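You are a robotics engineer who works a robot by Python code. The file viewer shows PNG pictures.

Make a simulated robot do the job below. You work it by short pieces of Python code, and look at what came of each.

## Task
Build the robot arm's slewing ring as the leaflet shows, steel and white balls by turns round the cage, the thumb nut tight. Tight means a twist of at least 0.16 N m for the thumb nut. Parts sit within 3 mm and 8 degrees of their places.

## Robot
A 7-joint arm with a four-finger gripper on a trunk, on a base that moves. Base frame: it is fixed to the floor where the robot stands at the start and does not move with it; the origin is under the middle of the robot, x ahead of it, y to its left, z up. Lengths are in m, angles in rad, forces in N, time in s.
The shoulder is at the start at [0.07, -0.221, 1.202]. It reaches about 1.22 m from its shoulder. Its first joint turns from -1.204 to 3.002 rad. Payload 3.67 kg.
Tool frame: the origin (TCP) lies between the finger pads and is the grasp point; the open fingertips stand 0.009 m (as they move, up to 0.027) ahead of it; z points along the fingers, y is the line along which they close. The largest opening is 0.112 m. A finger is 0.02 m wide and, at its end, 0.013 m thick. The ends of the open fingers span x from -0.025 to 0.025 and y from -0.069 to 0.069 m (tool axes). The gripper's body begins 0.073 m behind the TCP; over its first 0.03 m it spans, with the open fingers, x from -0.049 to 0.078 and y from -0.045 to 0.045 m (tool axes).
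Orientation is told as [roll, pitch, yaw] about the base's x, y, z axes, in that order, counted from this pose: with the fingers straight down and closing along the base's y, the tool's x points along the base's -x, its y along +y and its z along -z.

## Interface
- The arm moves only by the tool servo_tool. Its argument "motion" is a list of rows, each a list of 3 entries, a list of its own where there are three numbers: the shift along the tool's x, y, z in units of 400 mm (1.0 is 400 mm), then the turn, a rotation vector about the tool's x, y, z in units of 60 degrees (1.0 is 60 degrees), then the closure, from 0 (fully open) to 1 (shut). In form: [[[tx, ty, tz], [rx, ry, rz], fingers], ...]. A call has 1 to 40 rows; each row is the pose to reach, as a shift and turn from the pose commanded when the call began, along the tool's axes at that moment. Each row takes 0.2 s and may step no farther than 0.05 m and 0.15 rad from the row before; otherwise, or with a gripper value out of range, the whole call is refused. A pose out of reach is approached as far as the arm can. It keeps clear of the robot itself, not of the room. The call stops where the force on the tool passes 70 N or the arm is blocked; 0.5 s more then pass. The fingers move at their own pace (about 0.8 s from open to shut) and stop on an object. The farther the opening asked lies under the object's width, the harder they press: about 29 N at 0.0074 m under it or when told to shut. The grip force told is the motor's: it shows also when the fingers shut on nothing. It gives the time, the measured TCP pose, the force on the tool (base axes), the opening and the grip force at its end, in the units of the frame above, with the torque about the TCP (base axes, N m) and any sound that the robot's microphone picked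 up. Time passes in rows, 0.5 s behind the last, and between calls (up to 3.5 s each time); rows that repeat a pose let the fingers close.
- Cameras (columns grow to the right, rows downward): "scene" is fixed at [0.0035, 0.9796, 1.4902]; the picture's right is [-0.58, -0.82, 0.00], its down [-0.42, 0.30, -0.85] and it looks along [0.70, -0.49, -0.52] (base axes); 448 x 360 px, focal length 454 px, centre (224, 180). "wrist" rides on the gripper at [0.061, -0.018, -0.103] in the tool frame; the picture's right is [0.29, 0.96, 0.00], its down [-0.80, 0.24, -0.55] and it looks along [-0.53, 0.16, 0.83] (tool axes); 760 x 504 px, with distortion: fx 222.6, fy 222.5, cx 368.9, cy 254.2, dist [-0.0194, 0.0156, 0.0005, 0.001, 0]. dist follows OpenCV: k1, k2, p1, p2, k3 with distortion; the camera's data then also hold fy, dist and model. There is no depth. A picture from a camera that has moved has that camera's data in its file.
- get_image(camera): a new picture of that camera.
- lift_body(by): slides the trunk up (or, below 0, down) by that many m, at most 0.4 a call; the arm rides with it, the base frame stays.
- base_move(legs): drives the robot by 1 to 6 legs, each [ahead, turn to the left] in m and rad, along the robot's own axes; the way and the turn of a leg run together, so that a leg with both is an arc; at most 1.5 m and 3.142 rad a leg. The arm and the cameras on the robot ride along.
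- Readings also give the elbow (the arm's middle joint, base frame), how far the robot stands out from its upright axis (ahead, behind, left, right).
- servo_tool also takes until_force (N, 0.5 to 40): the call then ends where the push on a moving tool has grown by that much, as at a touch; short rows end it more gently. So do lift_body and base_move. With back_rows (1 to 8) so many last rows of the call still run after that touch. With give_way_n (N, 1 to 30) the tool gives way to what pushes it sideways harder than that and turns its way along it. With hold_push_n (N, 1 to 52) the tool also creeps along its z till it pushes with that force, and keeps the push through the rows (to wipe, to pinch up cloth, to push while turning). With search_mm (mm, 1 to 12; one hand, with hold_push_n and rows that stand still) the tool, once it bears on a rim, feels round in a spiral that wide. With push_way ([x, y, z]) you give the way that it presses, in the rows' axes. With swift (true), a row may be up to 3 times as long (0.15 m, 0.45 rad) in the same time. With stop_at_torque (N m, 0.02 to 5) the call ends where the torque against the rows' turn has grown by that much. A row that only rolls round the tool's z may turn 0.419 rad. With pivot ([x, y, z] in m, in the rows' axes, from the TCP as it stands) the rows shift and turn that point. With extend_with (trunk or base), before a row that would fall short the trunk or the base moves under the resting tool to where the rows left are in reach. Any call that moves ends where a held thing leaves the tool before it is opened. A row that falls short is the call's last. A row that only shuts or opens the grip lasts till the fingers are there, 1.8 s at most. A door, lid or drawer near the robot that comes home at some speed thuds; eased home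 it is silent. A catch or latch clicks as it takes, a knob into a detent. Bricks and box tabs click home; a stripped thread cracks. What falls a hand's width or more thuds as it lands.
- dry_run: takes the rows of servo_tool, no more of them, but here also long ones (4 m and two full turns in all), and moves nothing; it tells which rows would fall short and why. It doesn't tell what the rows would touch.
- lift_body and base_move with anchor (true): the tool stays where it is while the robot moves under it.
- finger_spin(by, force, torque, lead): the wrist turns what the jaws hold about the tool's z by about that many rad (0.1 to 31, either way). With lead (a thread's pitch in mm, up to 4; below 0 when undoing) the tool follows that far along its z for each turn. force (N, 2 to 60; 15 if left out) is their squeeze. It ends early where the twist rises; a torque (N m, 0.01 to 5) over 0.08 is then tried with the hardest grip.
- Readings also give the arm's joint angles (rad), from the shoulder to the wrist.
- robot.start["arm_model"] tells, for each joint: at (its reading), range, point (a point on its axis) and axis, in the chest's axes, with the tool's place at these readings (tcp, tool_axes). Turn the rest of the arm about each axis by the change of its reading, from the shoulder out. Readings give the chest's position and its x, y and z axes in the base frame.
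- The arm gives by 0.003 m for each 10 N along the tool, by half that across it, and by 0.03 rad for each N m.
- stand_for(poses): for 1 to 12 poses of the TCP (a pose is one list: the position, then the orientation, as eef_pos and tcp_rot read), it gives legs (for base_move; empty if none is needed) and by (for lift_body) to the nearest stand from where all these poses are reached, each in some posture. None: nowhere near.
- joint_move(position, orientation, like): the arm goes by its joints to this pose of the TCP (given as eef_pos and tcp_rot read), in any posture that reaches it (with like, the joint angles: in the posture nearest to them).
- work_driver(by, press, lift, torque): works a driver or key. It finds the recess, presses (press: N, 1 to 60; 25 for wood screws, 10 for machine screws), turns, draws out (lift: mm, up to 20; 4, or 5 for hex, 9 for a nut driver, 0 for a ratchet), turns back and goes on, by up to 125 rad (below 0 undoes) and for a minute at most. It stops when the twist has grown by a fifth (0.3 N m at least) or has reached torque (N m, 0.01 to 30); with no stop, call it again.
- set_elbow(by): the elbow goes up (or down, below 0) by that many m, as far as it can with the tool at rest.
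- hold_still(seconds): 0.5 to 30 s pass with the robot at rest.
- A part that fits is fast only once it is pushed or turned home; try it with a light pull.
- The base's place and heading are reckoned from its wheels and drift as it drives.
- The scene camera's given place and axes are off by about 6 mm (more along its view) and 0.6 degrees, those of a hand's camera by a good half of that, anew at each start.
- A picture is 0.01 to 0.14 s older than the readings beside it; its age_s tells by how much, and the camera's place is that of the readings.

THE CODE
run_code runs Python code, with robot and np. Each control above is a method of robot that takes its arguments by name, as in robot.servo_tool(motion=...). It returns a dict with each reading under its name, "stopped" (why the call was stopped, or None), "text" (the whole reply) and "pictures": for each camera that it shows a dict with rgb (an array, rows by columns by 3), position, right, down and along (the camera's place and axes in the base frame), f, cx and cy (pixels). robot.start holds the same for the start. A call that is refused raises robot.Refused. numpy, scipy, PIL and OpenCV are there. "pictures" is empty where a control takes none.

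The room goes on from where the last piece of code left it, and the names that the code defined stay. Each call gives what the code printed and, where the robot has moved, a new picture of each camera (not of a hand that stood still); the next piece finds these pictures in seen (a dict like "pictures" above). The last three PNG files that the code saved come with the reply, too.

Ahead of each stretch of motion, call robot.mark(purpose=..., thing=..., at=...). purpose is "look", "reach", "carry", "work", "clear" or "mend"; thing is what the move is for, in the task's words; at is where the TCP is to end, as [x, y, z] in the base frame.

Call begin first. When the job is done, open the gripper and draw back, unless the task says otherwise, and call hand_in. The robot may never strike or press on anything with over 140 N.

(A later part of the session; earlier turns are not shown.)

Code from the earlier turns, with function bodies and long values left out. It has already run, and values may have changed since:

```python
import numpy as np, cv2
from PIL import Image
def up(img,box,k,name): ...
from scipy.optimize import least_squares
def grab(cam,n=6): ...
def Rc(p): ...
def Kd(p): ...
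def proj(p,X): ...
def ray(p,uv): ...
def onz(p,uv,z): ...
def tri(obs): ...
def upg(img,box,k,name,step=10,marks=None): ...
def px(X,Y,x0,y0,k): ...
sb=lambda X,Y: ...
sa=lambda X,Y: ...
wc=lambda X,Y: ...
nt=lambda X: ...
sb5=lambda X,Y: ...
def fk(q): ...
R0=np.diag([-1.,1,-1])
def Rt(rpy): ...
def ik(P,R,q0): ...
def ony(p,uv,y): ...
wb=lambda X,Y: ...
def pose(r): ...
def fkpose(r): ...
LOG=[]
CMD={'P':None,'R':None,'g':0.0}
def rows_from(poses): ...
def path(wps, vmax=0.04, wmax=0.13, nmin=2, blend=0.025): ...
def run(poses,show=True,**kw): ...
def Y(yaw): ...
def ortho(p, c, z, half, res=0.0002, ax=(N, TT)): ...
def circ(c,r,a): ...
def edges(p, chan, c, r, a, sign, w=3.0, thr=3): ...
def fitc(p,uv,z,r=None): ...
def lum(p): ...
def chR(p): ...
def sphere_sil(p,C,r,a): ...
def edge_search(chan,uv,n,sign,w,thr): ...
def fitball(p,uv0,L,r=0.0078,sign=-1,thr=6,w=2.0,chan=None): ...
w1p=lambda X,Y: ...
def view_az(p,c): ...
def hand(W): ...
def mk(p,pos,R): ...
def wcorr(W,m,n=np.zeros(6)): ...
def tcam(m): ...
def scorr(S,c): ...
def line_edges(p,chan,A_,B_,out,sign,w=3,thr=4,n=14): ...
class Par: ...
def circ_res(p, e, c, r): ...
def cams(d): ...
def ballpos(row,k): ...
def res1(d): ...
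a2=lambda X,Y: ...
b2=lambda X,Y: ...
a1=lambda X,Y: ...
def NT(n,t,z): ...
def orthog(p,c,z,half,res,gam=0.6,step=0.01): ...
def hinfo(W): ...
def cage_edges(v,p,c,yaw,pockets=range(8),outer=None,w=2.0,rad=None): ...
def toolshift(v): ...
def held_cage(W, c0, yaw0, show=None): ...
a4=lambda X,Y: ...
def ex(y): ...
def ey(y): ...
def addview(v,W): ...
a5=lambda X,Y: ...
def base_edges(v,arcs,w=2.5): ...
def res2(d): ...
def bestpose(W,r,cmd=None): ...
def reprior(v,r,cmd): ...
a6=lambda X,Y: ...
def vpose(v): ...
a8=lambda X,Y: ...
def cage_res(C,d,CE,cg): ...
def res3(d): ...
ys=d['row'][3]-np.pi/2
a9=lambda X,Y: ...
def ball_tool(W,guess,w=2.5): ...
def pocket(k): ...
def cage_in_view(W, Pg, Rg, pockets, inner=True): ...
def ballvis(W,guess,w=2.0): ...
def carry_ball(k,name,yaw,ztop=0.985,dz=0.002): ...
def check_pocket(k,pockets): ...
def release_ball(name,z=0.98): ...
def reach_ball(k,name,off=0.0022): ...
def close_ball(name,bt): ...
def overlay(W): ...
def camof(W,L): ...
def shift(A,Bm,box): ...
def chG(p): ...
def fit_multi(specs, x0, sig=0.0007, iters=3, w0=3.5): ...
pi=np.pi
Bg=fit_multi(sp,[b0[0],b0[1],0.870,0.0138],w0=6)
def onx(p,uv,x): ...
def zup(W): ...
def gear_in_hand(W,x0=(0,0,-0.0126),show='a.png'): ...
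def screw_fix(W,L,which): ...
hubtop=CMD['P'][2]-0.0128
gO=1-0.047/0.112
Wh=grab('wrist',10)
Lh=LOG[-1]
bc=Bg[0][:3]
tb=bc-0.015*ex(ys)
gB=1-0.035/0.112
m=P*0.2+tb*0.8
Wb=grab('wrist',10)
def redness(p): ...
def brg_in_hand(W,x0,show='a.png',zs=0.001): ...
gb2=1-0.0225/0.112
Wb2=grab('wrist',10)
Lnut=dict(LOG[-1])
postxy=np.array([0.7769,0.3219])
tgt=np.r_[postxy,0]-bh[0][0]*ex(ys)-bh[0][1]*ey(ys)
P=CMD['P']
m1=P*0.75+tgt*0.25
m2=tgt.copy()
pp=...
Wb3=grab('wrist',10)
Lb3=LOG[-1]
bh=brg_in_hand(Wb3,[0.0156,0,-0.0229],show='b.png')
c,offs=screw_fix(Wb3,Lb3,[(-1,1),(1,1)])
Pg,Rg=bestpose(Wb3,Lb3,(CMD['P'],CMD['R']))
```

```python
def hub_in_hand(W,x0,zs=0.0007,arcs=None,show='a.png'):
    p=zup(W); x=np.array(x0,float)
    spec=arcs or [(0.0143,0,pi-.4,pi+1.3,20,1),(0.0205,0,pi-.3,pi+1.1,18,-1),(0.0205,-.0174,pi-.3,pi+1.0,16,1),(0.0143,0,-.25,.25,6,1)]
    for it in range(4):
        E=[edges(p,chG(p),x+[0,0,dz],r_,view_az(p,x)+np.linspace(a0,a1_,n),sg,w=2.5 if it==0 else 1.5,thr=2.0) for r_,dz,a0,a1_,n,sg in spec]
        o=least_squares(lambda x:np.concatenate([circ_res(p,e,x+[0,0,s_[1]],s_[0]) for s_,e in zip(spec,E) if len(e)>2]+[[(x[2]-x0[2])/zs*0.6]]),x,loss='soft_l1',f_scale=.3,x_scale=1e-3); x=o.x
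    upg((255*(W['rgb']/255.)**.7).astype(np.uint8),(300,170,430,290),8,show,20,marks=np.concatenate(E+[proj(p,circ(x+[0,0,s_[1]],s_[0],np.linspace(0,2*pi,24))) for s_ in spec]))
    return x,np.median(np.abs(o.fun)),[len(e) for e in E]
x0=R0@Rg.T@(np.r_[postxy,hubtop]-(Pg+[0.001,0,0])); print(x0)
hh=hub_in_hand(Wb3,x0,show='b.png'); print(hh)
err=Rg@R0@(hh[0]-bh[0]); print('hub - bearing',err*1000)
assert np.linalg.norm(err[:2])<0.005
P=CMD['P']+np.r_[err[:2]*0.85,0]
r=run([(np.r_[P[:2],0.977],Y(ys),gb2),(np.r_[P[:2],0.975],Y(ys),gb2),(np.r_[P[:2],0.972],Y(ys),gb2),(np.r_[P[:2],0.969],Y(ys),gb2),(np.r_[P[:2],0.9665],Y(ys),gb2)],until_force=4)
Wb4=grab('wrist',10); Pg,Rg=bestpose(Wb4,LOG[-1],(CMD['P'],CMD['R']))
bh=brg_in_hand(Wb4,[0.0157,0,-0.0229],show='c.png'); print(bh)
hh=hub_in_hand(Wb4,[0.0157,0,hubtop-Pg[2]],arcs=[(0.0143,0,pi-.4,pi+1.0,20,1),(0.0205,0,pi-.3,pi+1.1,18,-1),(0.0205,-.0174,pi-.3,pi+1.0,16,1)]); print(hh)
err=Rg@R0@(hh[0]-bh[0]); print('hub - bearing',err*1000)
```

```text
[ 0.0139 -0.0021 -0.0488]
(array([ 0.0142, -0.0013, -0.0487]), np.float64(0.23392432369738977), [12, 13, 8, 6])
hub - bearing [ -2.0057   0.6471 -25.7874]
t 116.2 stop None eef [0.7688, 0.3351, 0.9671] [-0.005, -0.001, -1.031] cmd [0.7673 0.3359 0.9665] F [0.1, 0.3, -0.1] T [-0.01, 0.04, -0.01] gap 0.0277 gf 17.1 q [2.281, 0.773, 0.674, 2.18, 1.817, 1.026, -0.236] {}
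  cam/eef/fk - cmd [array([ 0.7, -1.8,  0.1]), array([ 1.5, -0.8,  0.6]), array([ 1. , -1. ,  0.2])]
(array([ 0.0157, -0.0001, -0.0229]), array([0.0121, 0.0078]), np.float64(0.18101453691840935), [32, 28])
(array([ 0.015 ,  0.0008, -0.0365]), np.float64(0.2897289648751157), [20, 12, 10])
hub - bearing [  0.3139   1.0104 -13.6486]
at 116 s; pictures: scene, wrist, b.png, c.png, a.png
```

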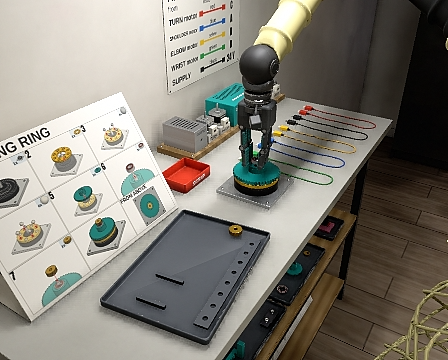

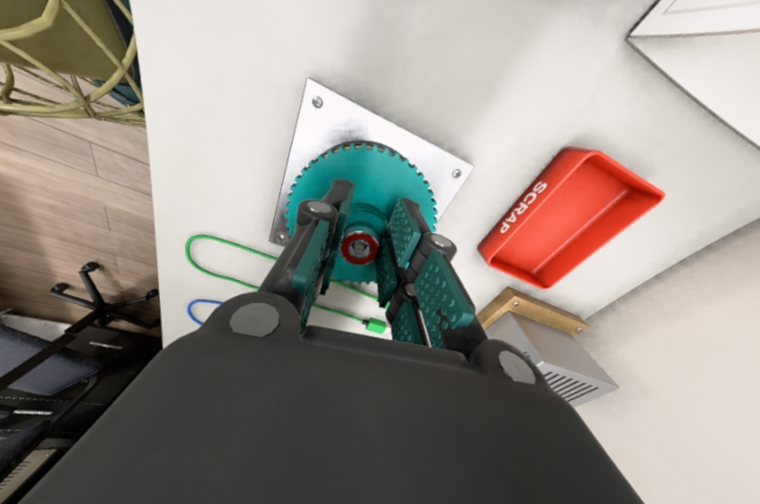

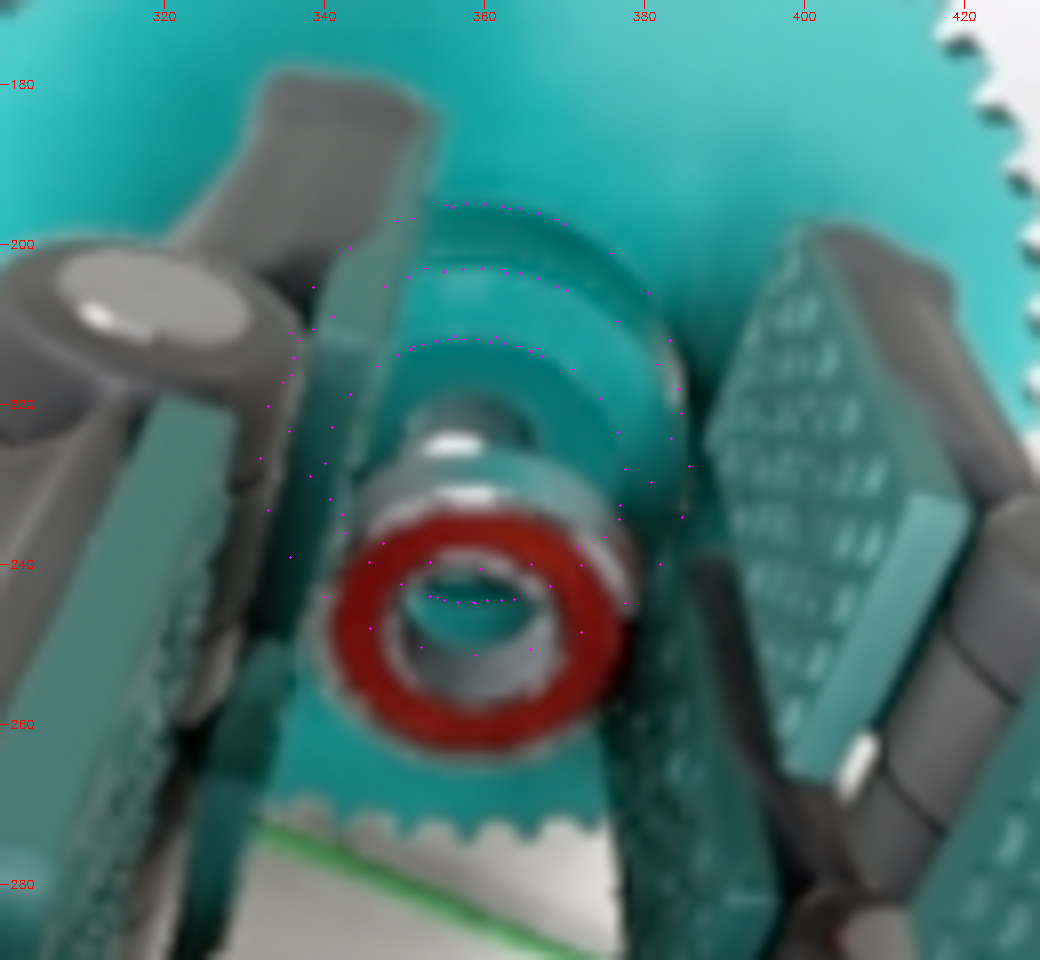

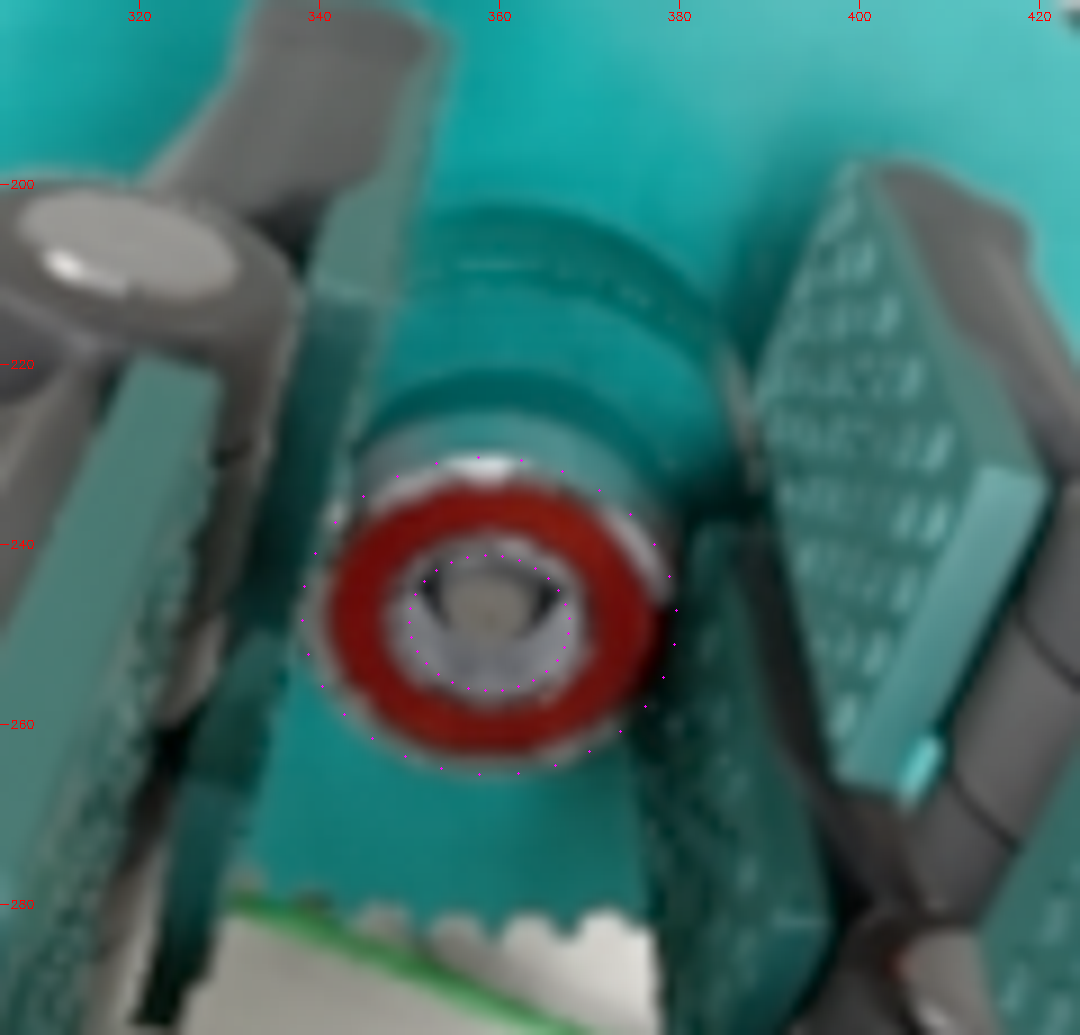

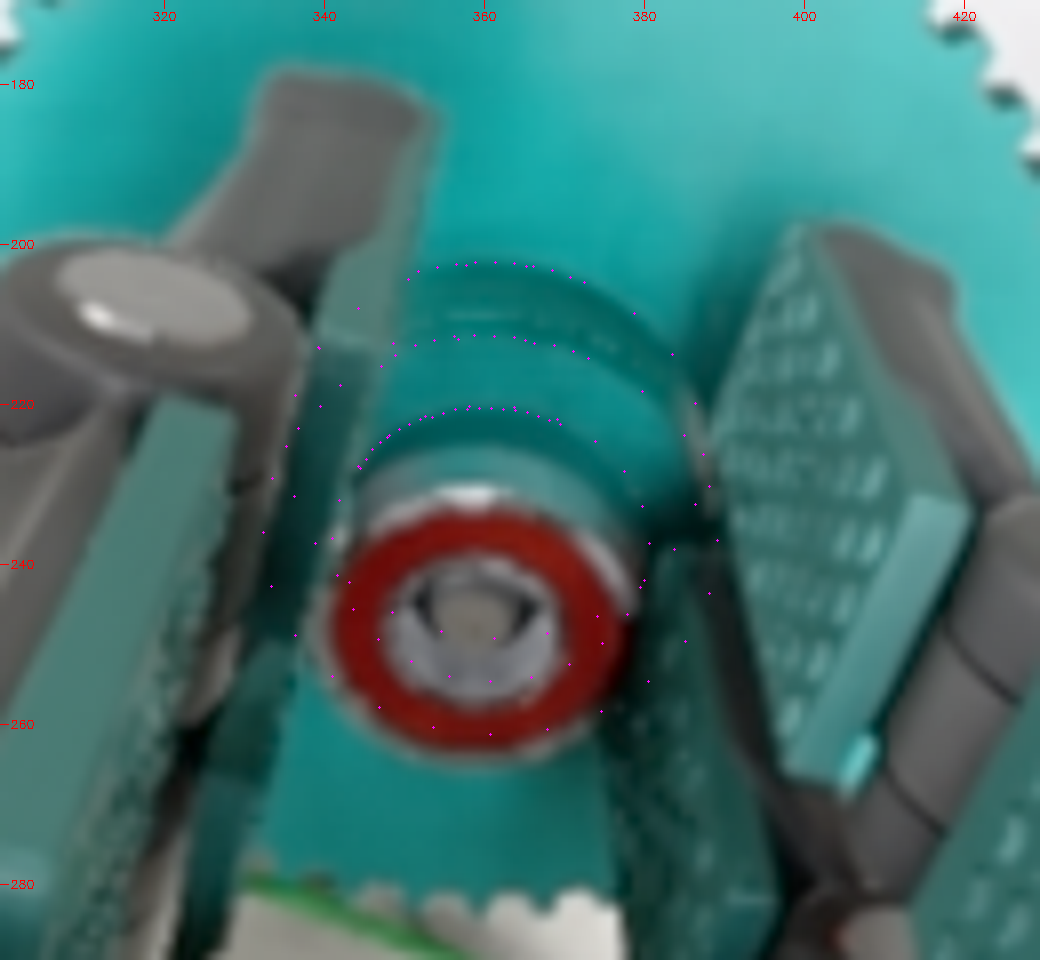

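```python
P=CMD['P']+np.array([0.0001,0.0003,0])
r=run([(np.r_[P[:2],z],Y(ys),gb2) for z in (0.9645,0.963,0.9615,0.960,0.9585,0.957,0.956,0.955,0.954,0.953)],until_force=6)
Wb5=grab('wrist',10); Sb5=grab('scene',8)
bh=brg_in_hand(Wb5,[0.0157,0,-0.0229],show='a.png'); print(bh); upg(Sb5['rgb'],(225,135,290,200),12,'b.png')
```

```text
t 118.1 stop stopped in row 7: the force on the tool changed by as much as was asked; the commanded pose now lies on the row's line, as far along as the tool got eef [0.7682, 0.3359, 0.9614] [-0.005, -0.001, -1.031] cmd [0.7682 0.3359 0.9614] F [0.1, 0.2, 1.6] T [-0.01, 0.03, 0.02] gap 0.0277 gf 16.8 q [2.271, 0.771, 0.668, 2.178, 1.808, 1.016, -0.23] {}
(array([ 0.0158, -0.0001, -0.0229]), array([0.0121, 0.0079]), np.float64(0.10358153108824532), [36, 28])
at 118 s; pictures: scene, wrist, a.png, b.png
```

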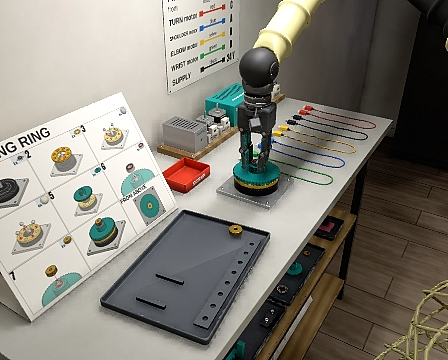

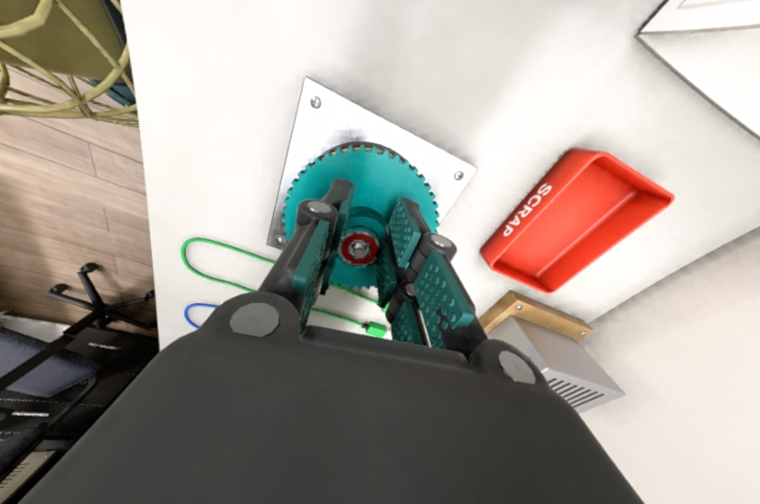

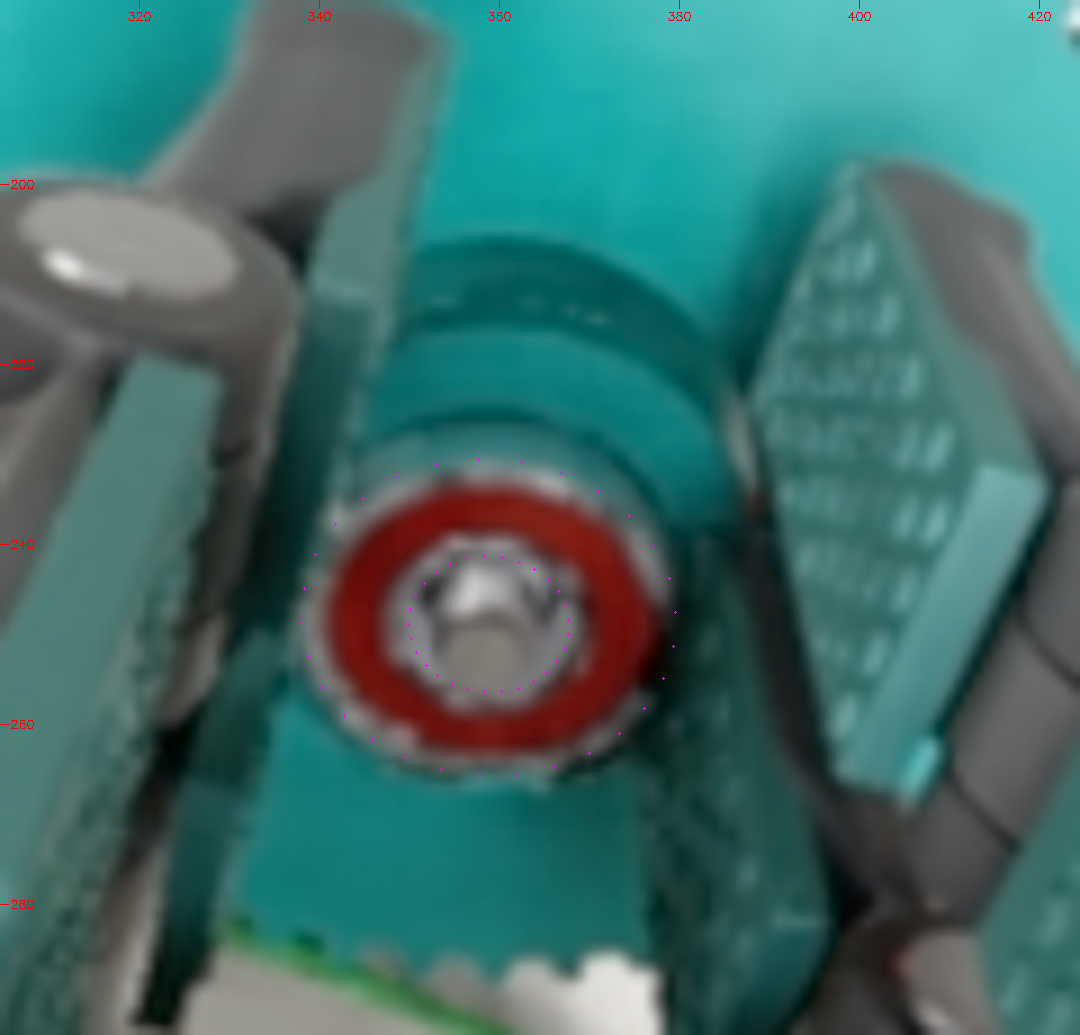

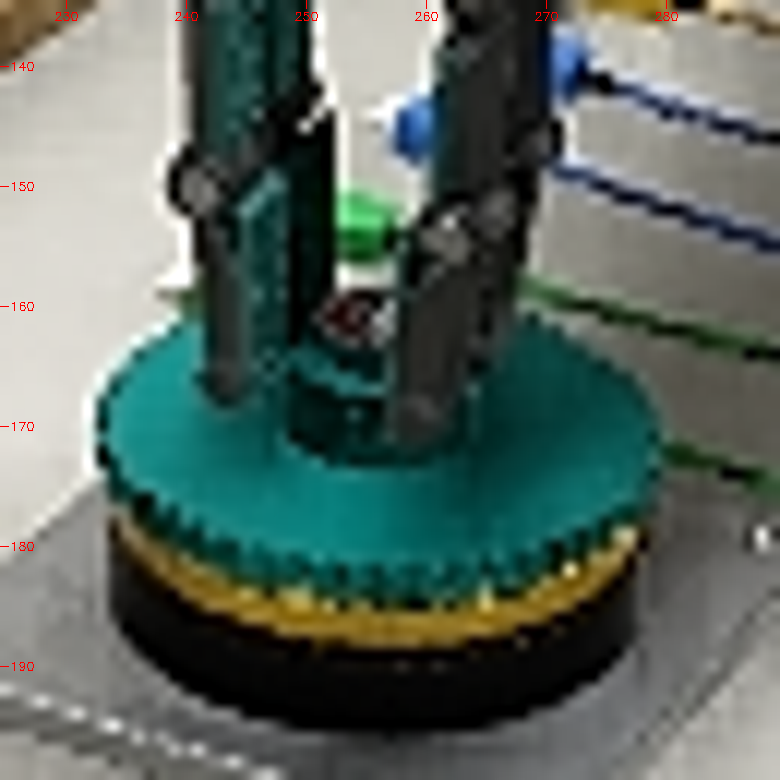

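```python
Lb5=LOG[-1]
def orthoH(W,c,z,half,res,gam=0.7):
    p=zup(W); im=ortho(p,c,z,half,res,(np.array([1.,0,0]),np.array([0,1.,0]))); im=(255*(im/255.)**gam).astype(np.uint8).copy(); return im
def ring(im,r,res,col=(255,0,255),off=(0,0)):
    n=im.shape[0]/2
    for a in np.linspace(0,2*pi,72,endpoint=False): cv2.circle(im,(int(round(n+(r*np.cos(a)-off[1])/res)),int(round(n+(r*np.sin(a)-off[0])/res))),1,col,-1)
    return im
res=0.00008; c=bh[0]
A1=ring(ring(orthoH(Wb5,c,-0.0229,0.025,res),0.014,res),0.006,res)
A2=ring(ring(orthoH(Wb5,c,-0.0309,0.025,res),0.0143,res),0.0205,res)
A3=ring(orthoH(Wb5,c,0.9417-0.9612,0.025,res),0.0034,res)
Pg,Rg=bestpose(Wh,Lh,(Lh['cmdP'],Lh['cmdR']))
hh0=hub_in_hand(Wh,R0@Rg.T@(np.r_[postxy,hubtop]-Pg),arcs=[(0.0143,0,pi-1.2,pi+1.2,20,1),(0.0143,0,-1.2,1.2,20,1),(0.0205,0,pi-1.1,pi+1.1,18,-1),(0.0205,-.0174,pi-1,pi+1.0,16,1)],show='b.png'); print(hh0)
A4=ring(ring(orthoH(Wh,hh0[0],hh0[0][2],0.025,res),0.0143,res),0.0205,res); A4=ring(A4,0.006,res)
A5=ring(orthoH(Wh,hh0[0],hh0[0][2]+0.0122,0.025,res),0.0034,res)
A6=ring(orthoH(Wh,hh0[0],hh0[0][2]-0.0046,0.025,res),0.006,res)
n=min(a.shape[0] for a in (A1,A2,A3,A4,A5,A6))
Image.fromarray(np.vstack([np.hstack([A1,A2,A3]),np.hstack([A4,A5,A6])])).resize((1500,1000)).save('a.png')
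```

```text
cam/eef/fk - cmd [array([-0.3,  0.3, -0.9]), array([-0.4,  2.1,  0. ]), array([-0.6,  1. , -0.2])]
(array([ 0.0013,  0.0001, -0.054 ]), np.float64(0.1264247819493253), [20, 20, 17, 14])
at 118 s; pictures: b.png, a.png
```

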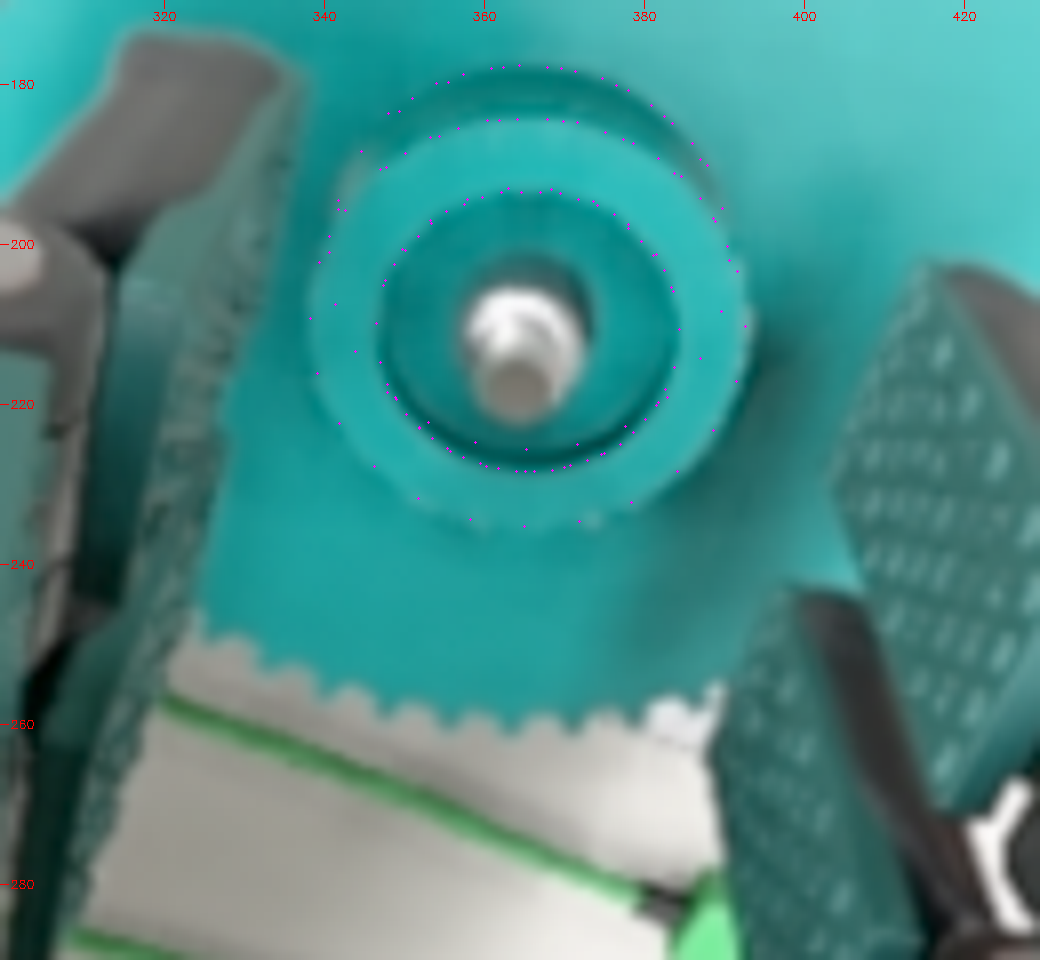

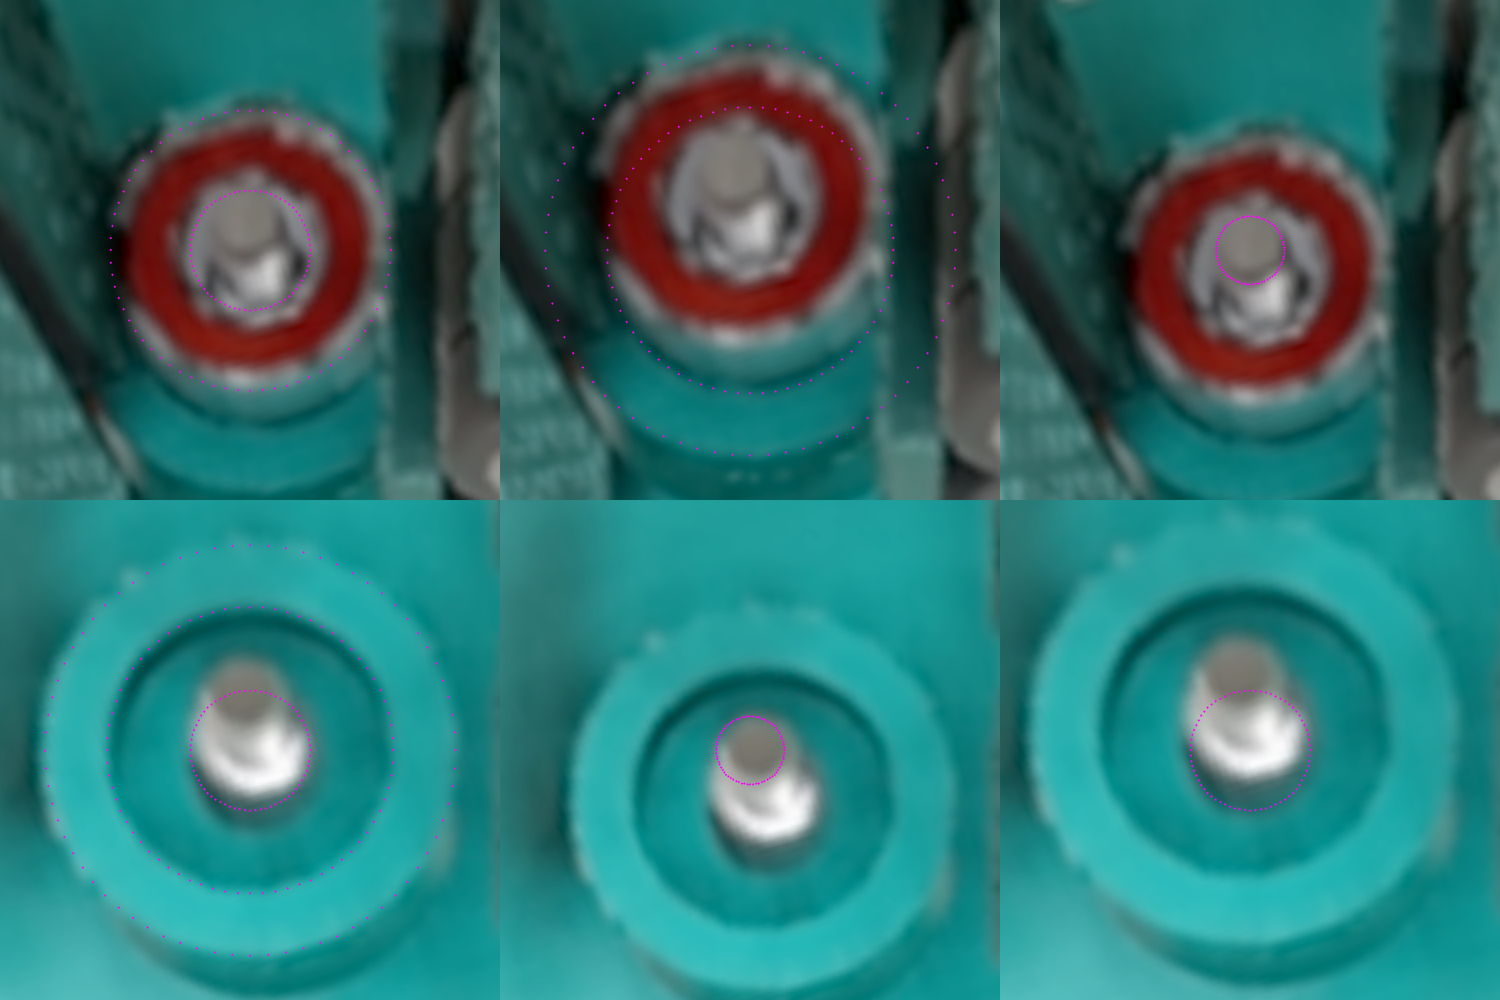

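```python
P=CMD['P']+0.0008*ey(ys); R=CMD['R']
robot.mark(purpose='work',thing='bearing',at=[float(P[0]),float(P[1]),0.956])
r=run([(P+[0,0,dz],R,gb2) for dz in (0.0003,-0.0005,-0.0015,-0.0025,-0.0035,-0.0045,-0.0055,-0.0065,-0.0075,-0.0085,-0.0095)],until_force=10)
Wb6=grab('wrist',10); Sb6=grab('scene',8)
bh=brg_in_hand(Wb6,[0.0157,0,-0.0229],show='a.png'); print(bh); upg(Sb6['rgb'],(225,135,290,200),12,'b.png')
```

```text
t 120.3 stop stopped in row 9: the force on the tool changed by as much as was asked; the commanded pose now lies on the row's line, as far along as the tool got eef [0.7684, 0.3358, 0.9588] [-0.002, -0.006, -1.035] cmd [0.7684 0.3358 0.9588] F [-3.7, -2.0, 0.4] T [-0.06, 0.01, -0.03] gap 0.0277 gf 16.2 q [2.269, 0.766, 0.668, 2.176, 1.806, 1.018, -0.225] {}
(array([ 0.0158, -0.    , -0.0229]), array([0.0121, 0.0079]), np.float64(0.1112717528522375), [33, 28])
at 120 s; pictures: scene, wrist, a.png, b.png
```

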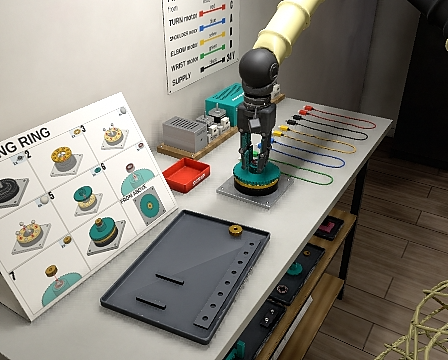

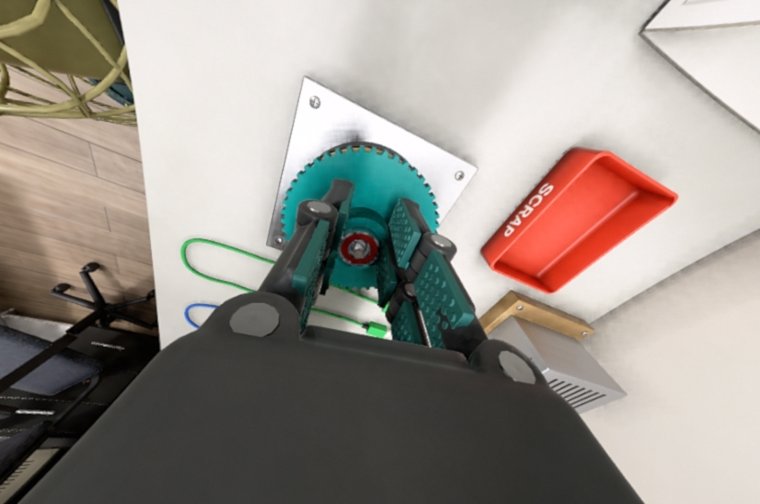

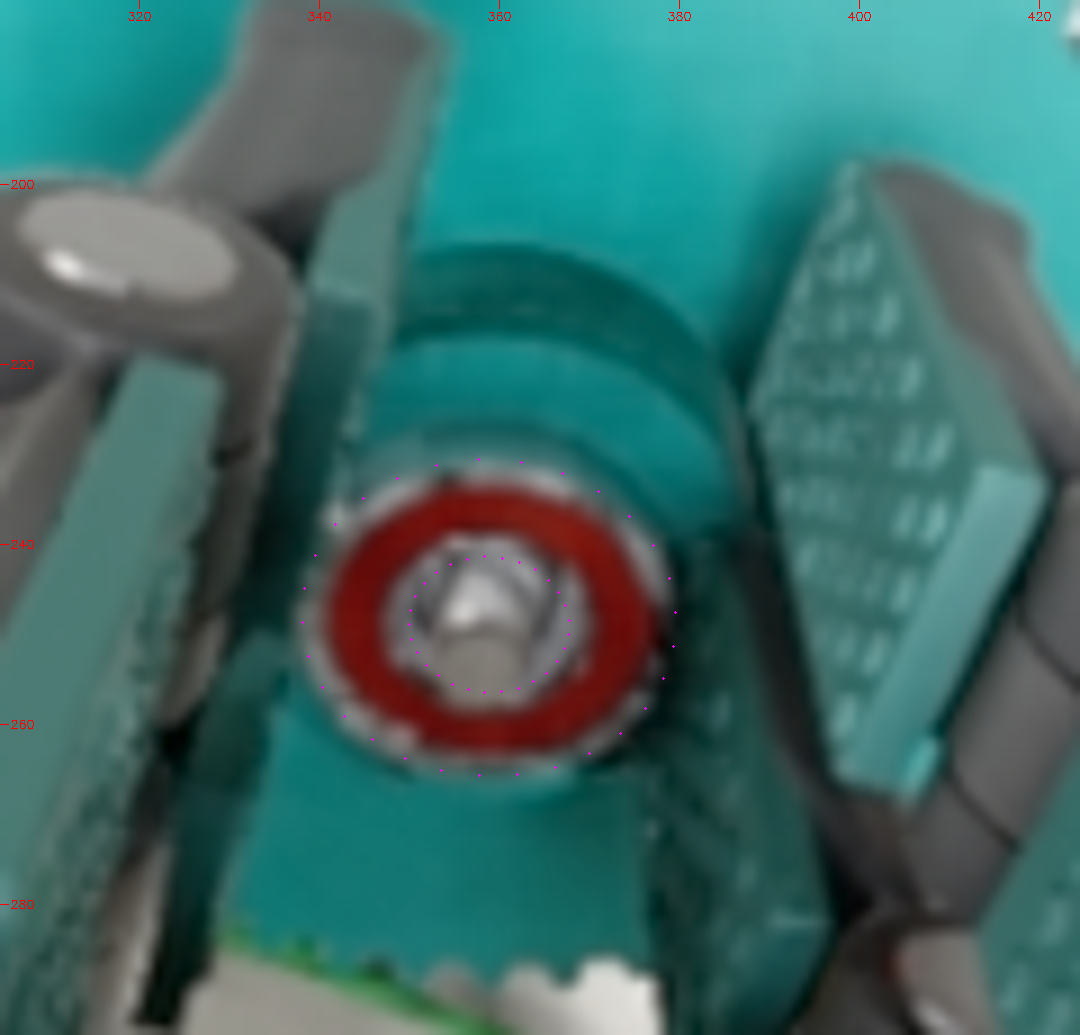

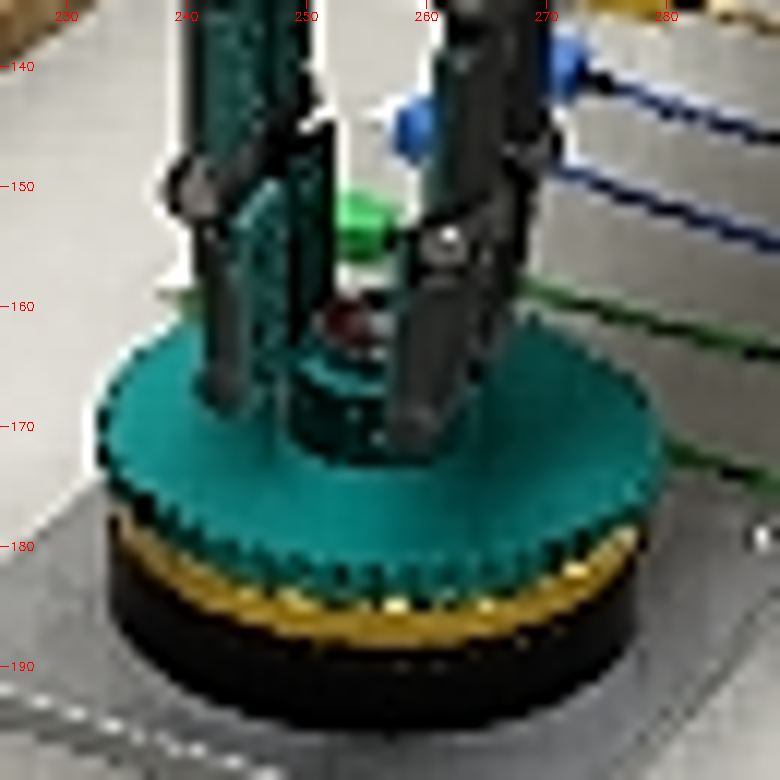

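```python
P=CMD['P']-0.0005*ey(ys); R=CMD['R']
r=run([(P,R,gb2)]*9,hold_push_n=14); print(r['text'])
Wb7=grab('wrist',10); Sb7=grab('scene',8)
bh=brg_in_hand(Wb7,[0.0157,0,-0.0229],show='a.png'); print(bh); upg(Sb7['rgb'],(225,135,290,200),12,'b.png')
```

```text
t 122.3 stop None eef [0.7682, 0.336, 0.9584] [0.0, -0.012, -1.036] cmd [0.7682 0.336  0.9584] F [-2.7, -3.3, 13.5] T [-0.18, -0.05, -0.02] gap 0.0277 gf 16.4 q [2.269, 0.761, 0.667, 2.176, 1.803, 1.018, -0.22] {}
time: 122.3
eef_pos: [0.7682, 0.336, 0.9584]
tcp_rot: [0.0, -0.012, -1.036]
wrist_force: [-2.7, -3.3, 13.5]
mean force: [-2.5, -3.23, 13.13]
ft_torque: [-0.18, -0.05, -0.02]
finger_gap: 0.0277
gripper_force: 16.4
joint angles: [2.269, 0.761, 0.667, 2.176, 1.803, 1.018, -0.22]
elbow: [0.8601, -0.0624, 1.4293]
joints allow a turn about the tool's z of: [4.014, -2.793]
trunk travel left (down, up): [-0.648, 0.192]
robot x, y, heading: [0.1921, 0.0766, 0.76]
stands out: [0.661, 0.28, 0.3, 0.659]
chest position: [0.1879, 0.0751, 1.1993]
chest axes: [[0.7216, 0.6923, 0.0008], [-0.6923, 0.7216, 0.0002], [-0.0004, -0.0007, 1.0]]
(array([ 0.0158,  0.    , -0.0229]), array([0.0121, 0.0079]), np.float64(0.11620201314863868), [32, 28])
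at 122 s; pictures: scene, wrist, a.png, b.png
```

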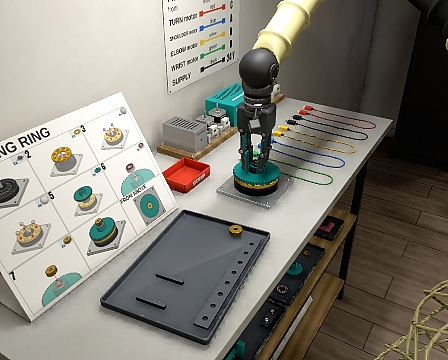

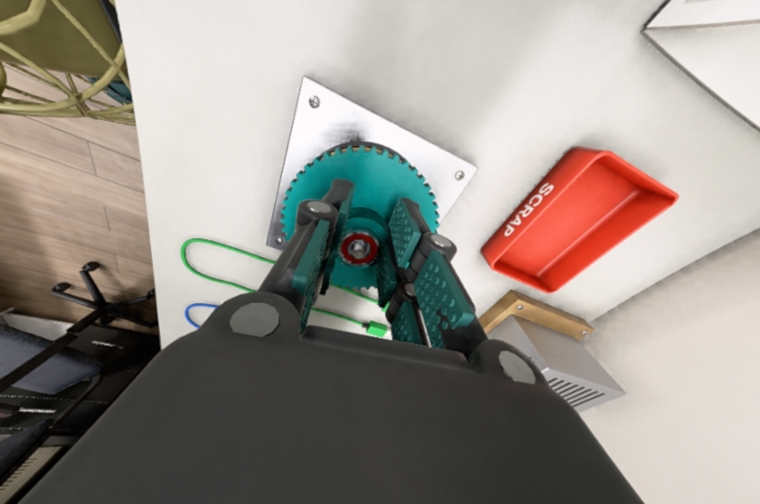

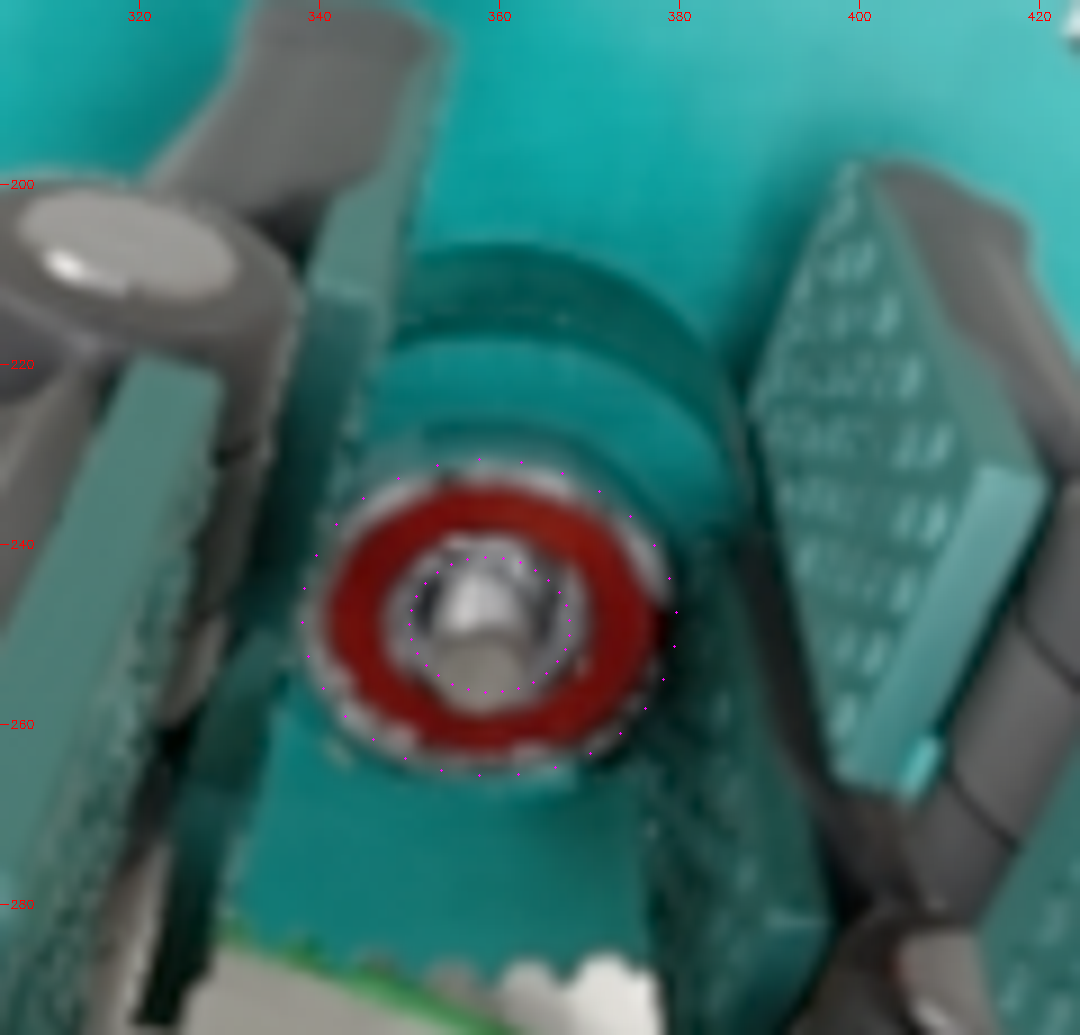

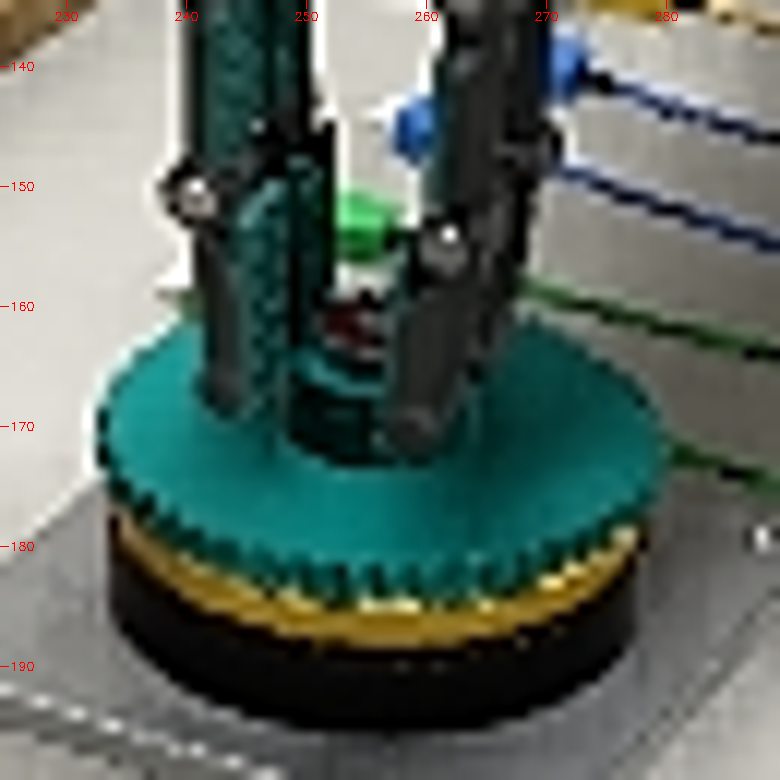

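```python
P=CMD['P'].copy(); R=CMD['R']; gB2=1-0.034/0.112
robot.mark(purpose='clear',thing='bearing',at=[float(P[0]),float(P[1]),0.972])
r=run([(P+[0,0,0.002],R,gB2),(P+[0,0,0.004],R,gB2),(P+[0,0,0.008],R,gB2),(P+[0,0,0.013],R,gB2),(P+[0,0,0.016],R,gB2)])
Wb8=grab('wrist',12); Sb8=grab('scene',10); Lb8=LOG[-1]
Pg,Rg=bestpose(Wb8,Lb8,None)
bh=brg_in_hand(Wb8,[0.0157,0,0.934-Pg[2]],show='c.png',zs=0.003); print(bh)
upg(Sb8['rgb'],(225,135,290,200),12,'b.png'); upg((255*(Wb8['rgb']/255.)**.7).astype(np.uint8),(320,195,400,275),13,'a.png')
```

```text
t 123.6 stop None eef [0.7699, 0.337, 0.9688] [-0.004, -0.003, -1.036] cmd [0.7682 0.336  0.9744] F [-0.1, 0.0, 1.0] T [0.01, -0.01, 0.01] gap 0.0334 gf 0.1 q [2.283, 0.771, 0.674, 2.175, 1.826, 1.03, -0.237] {}
(array([ 0.0156, -0.0023, -0.0344]), array([0.0123, 0.0079]), np.float64(0.29875200815663583), [35, 28])
at 124 s; pictures: scene, wrist, c.png, b.png, a.png
```

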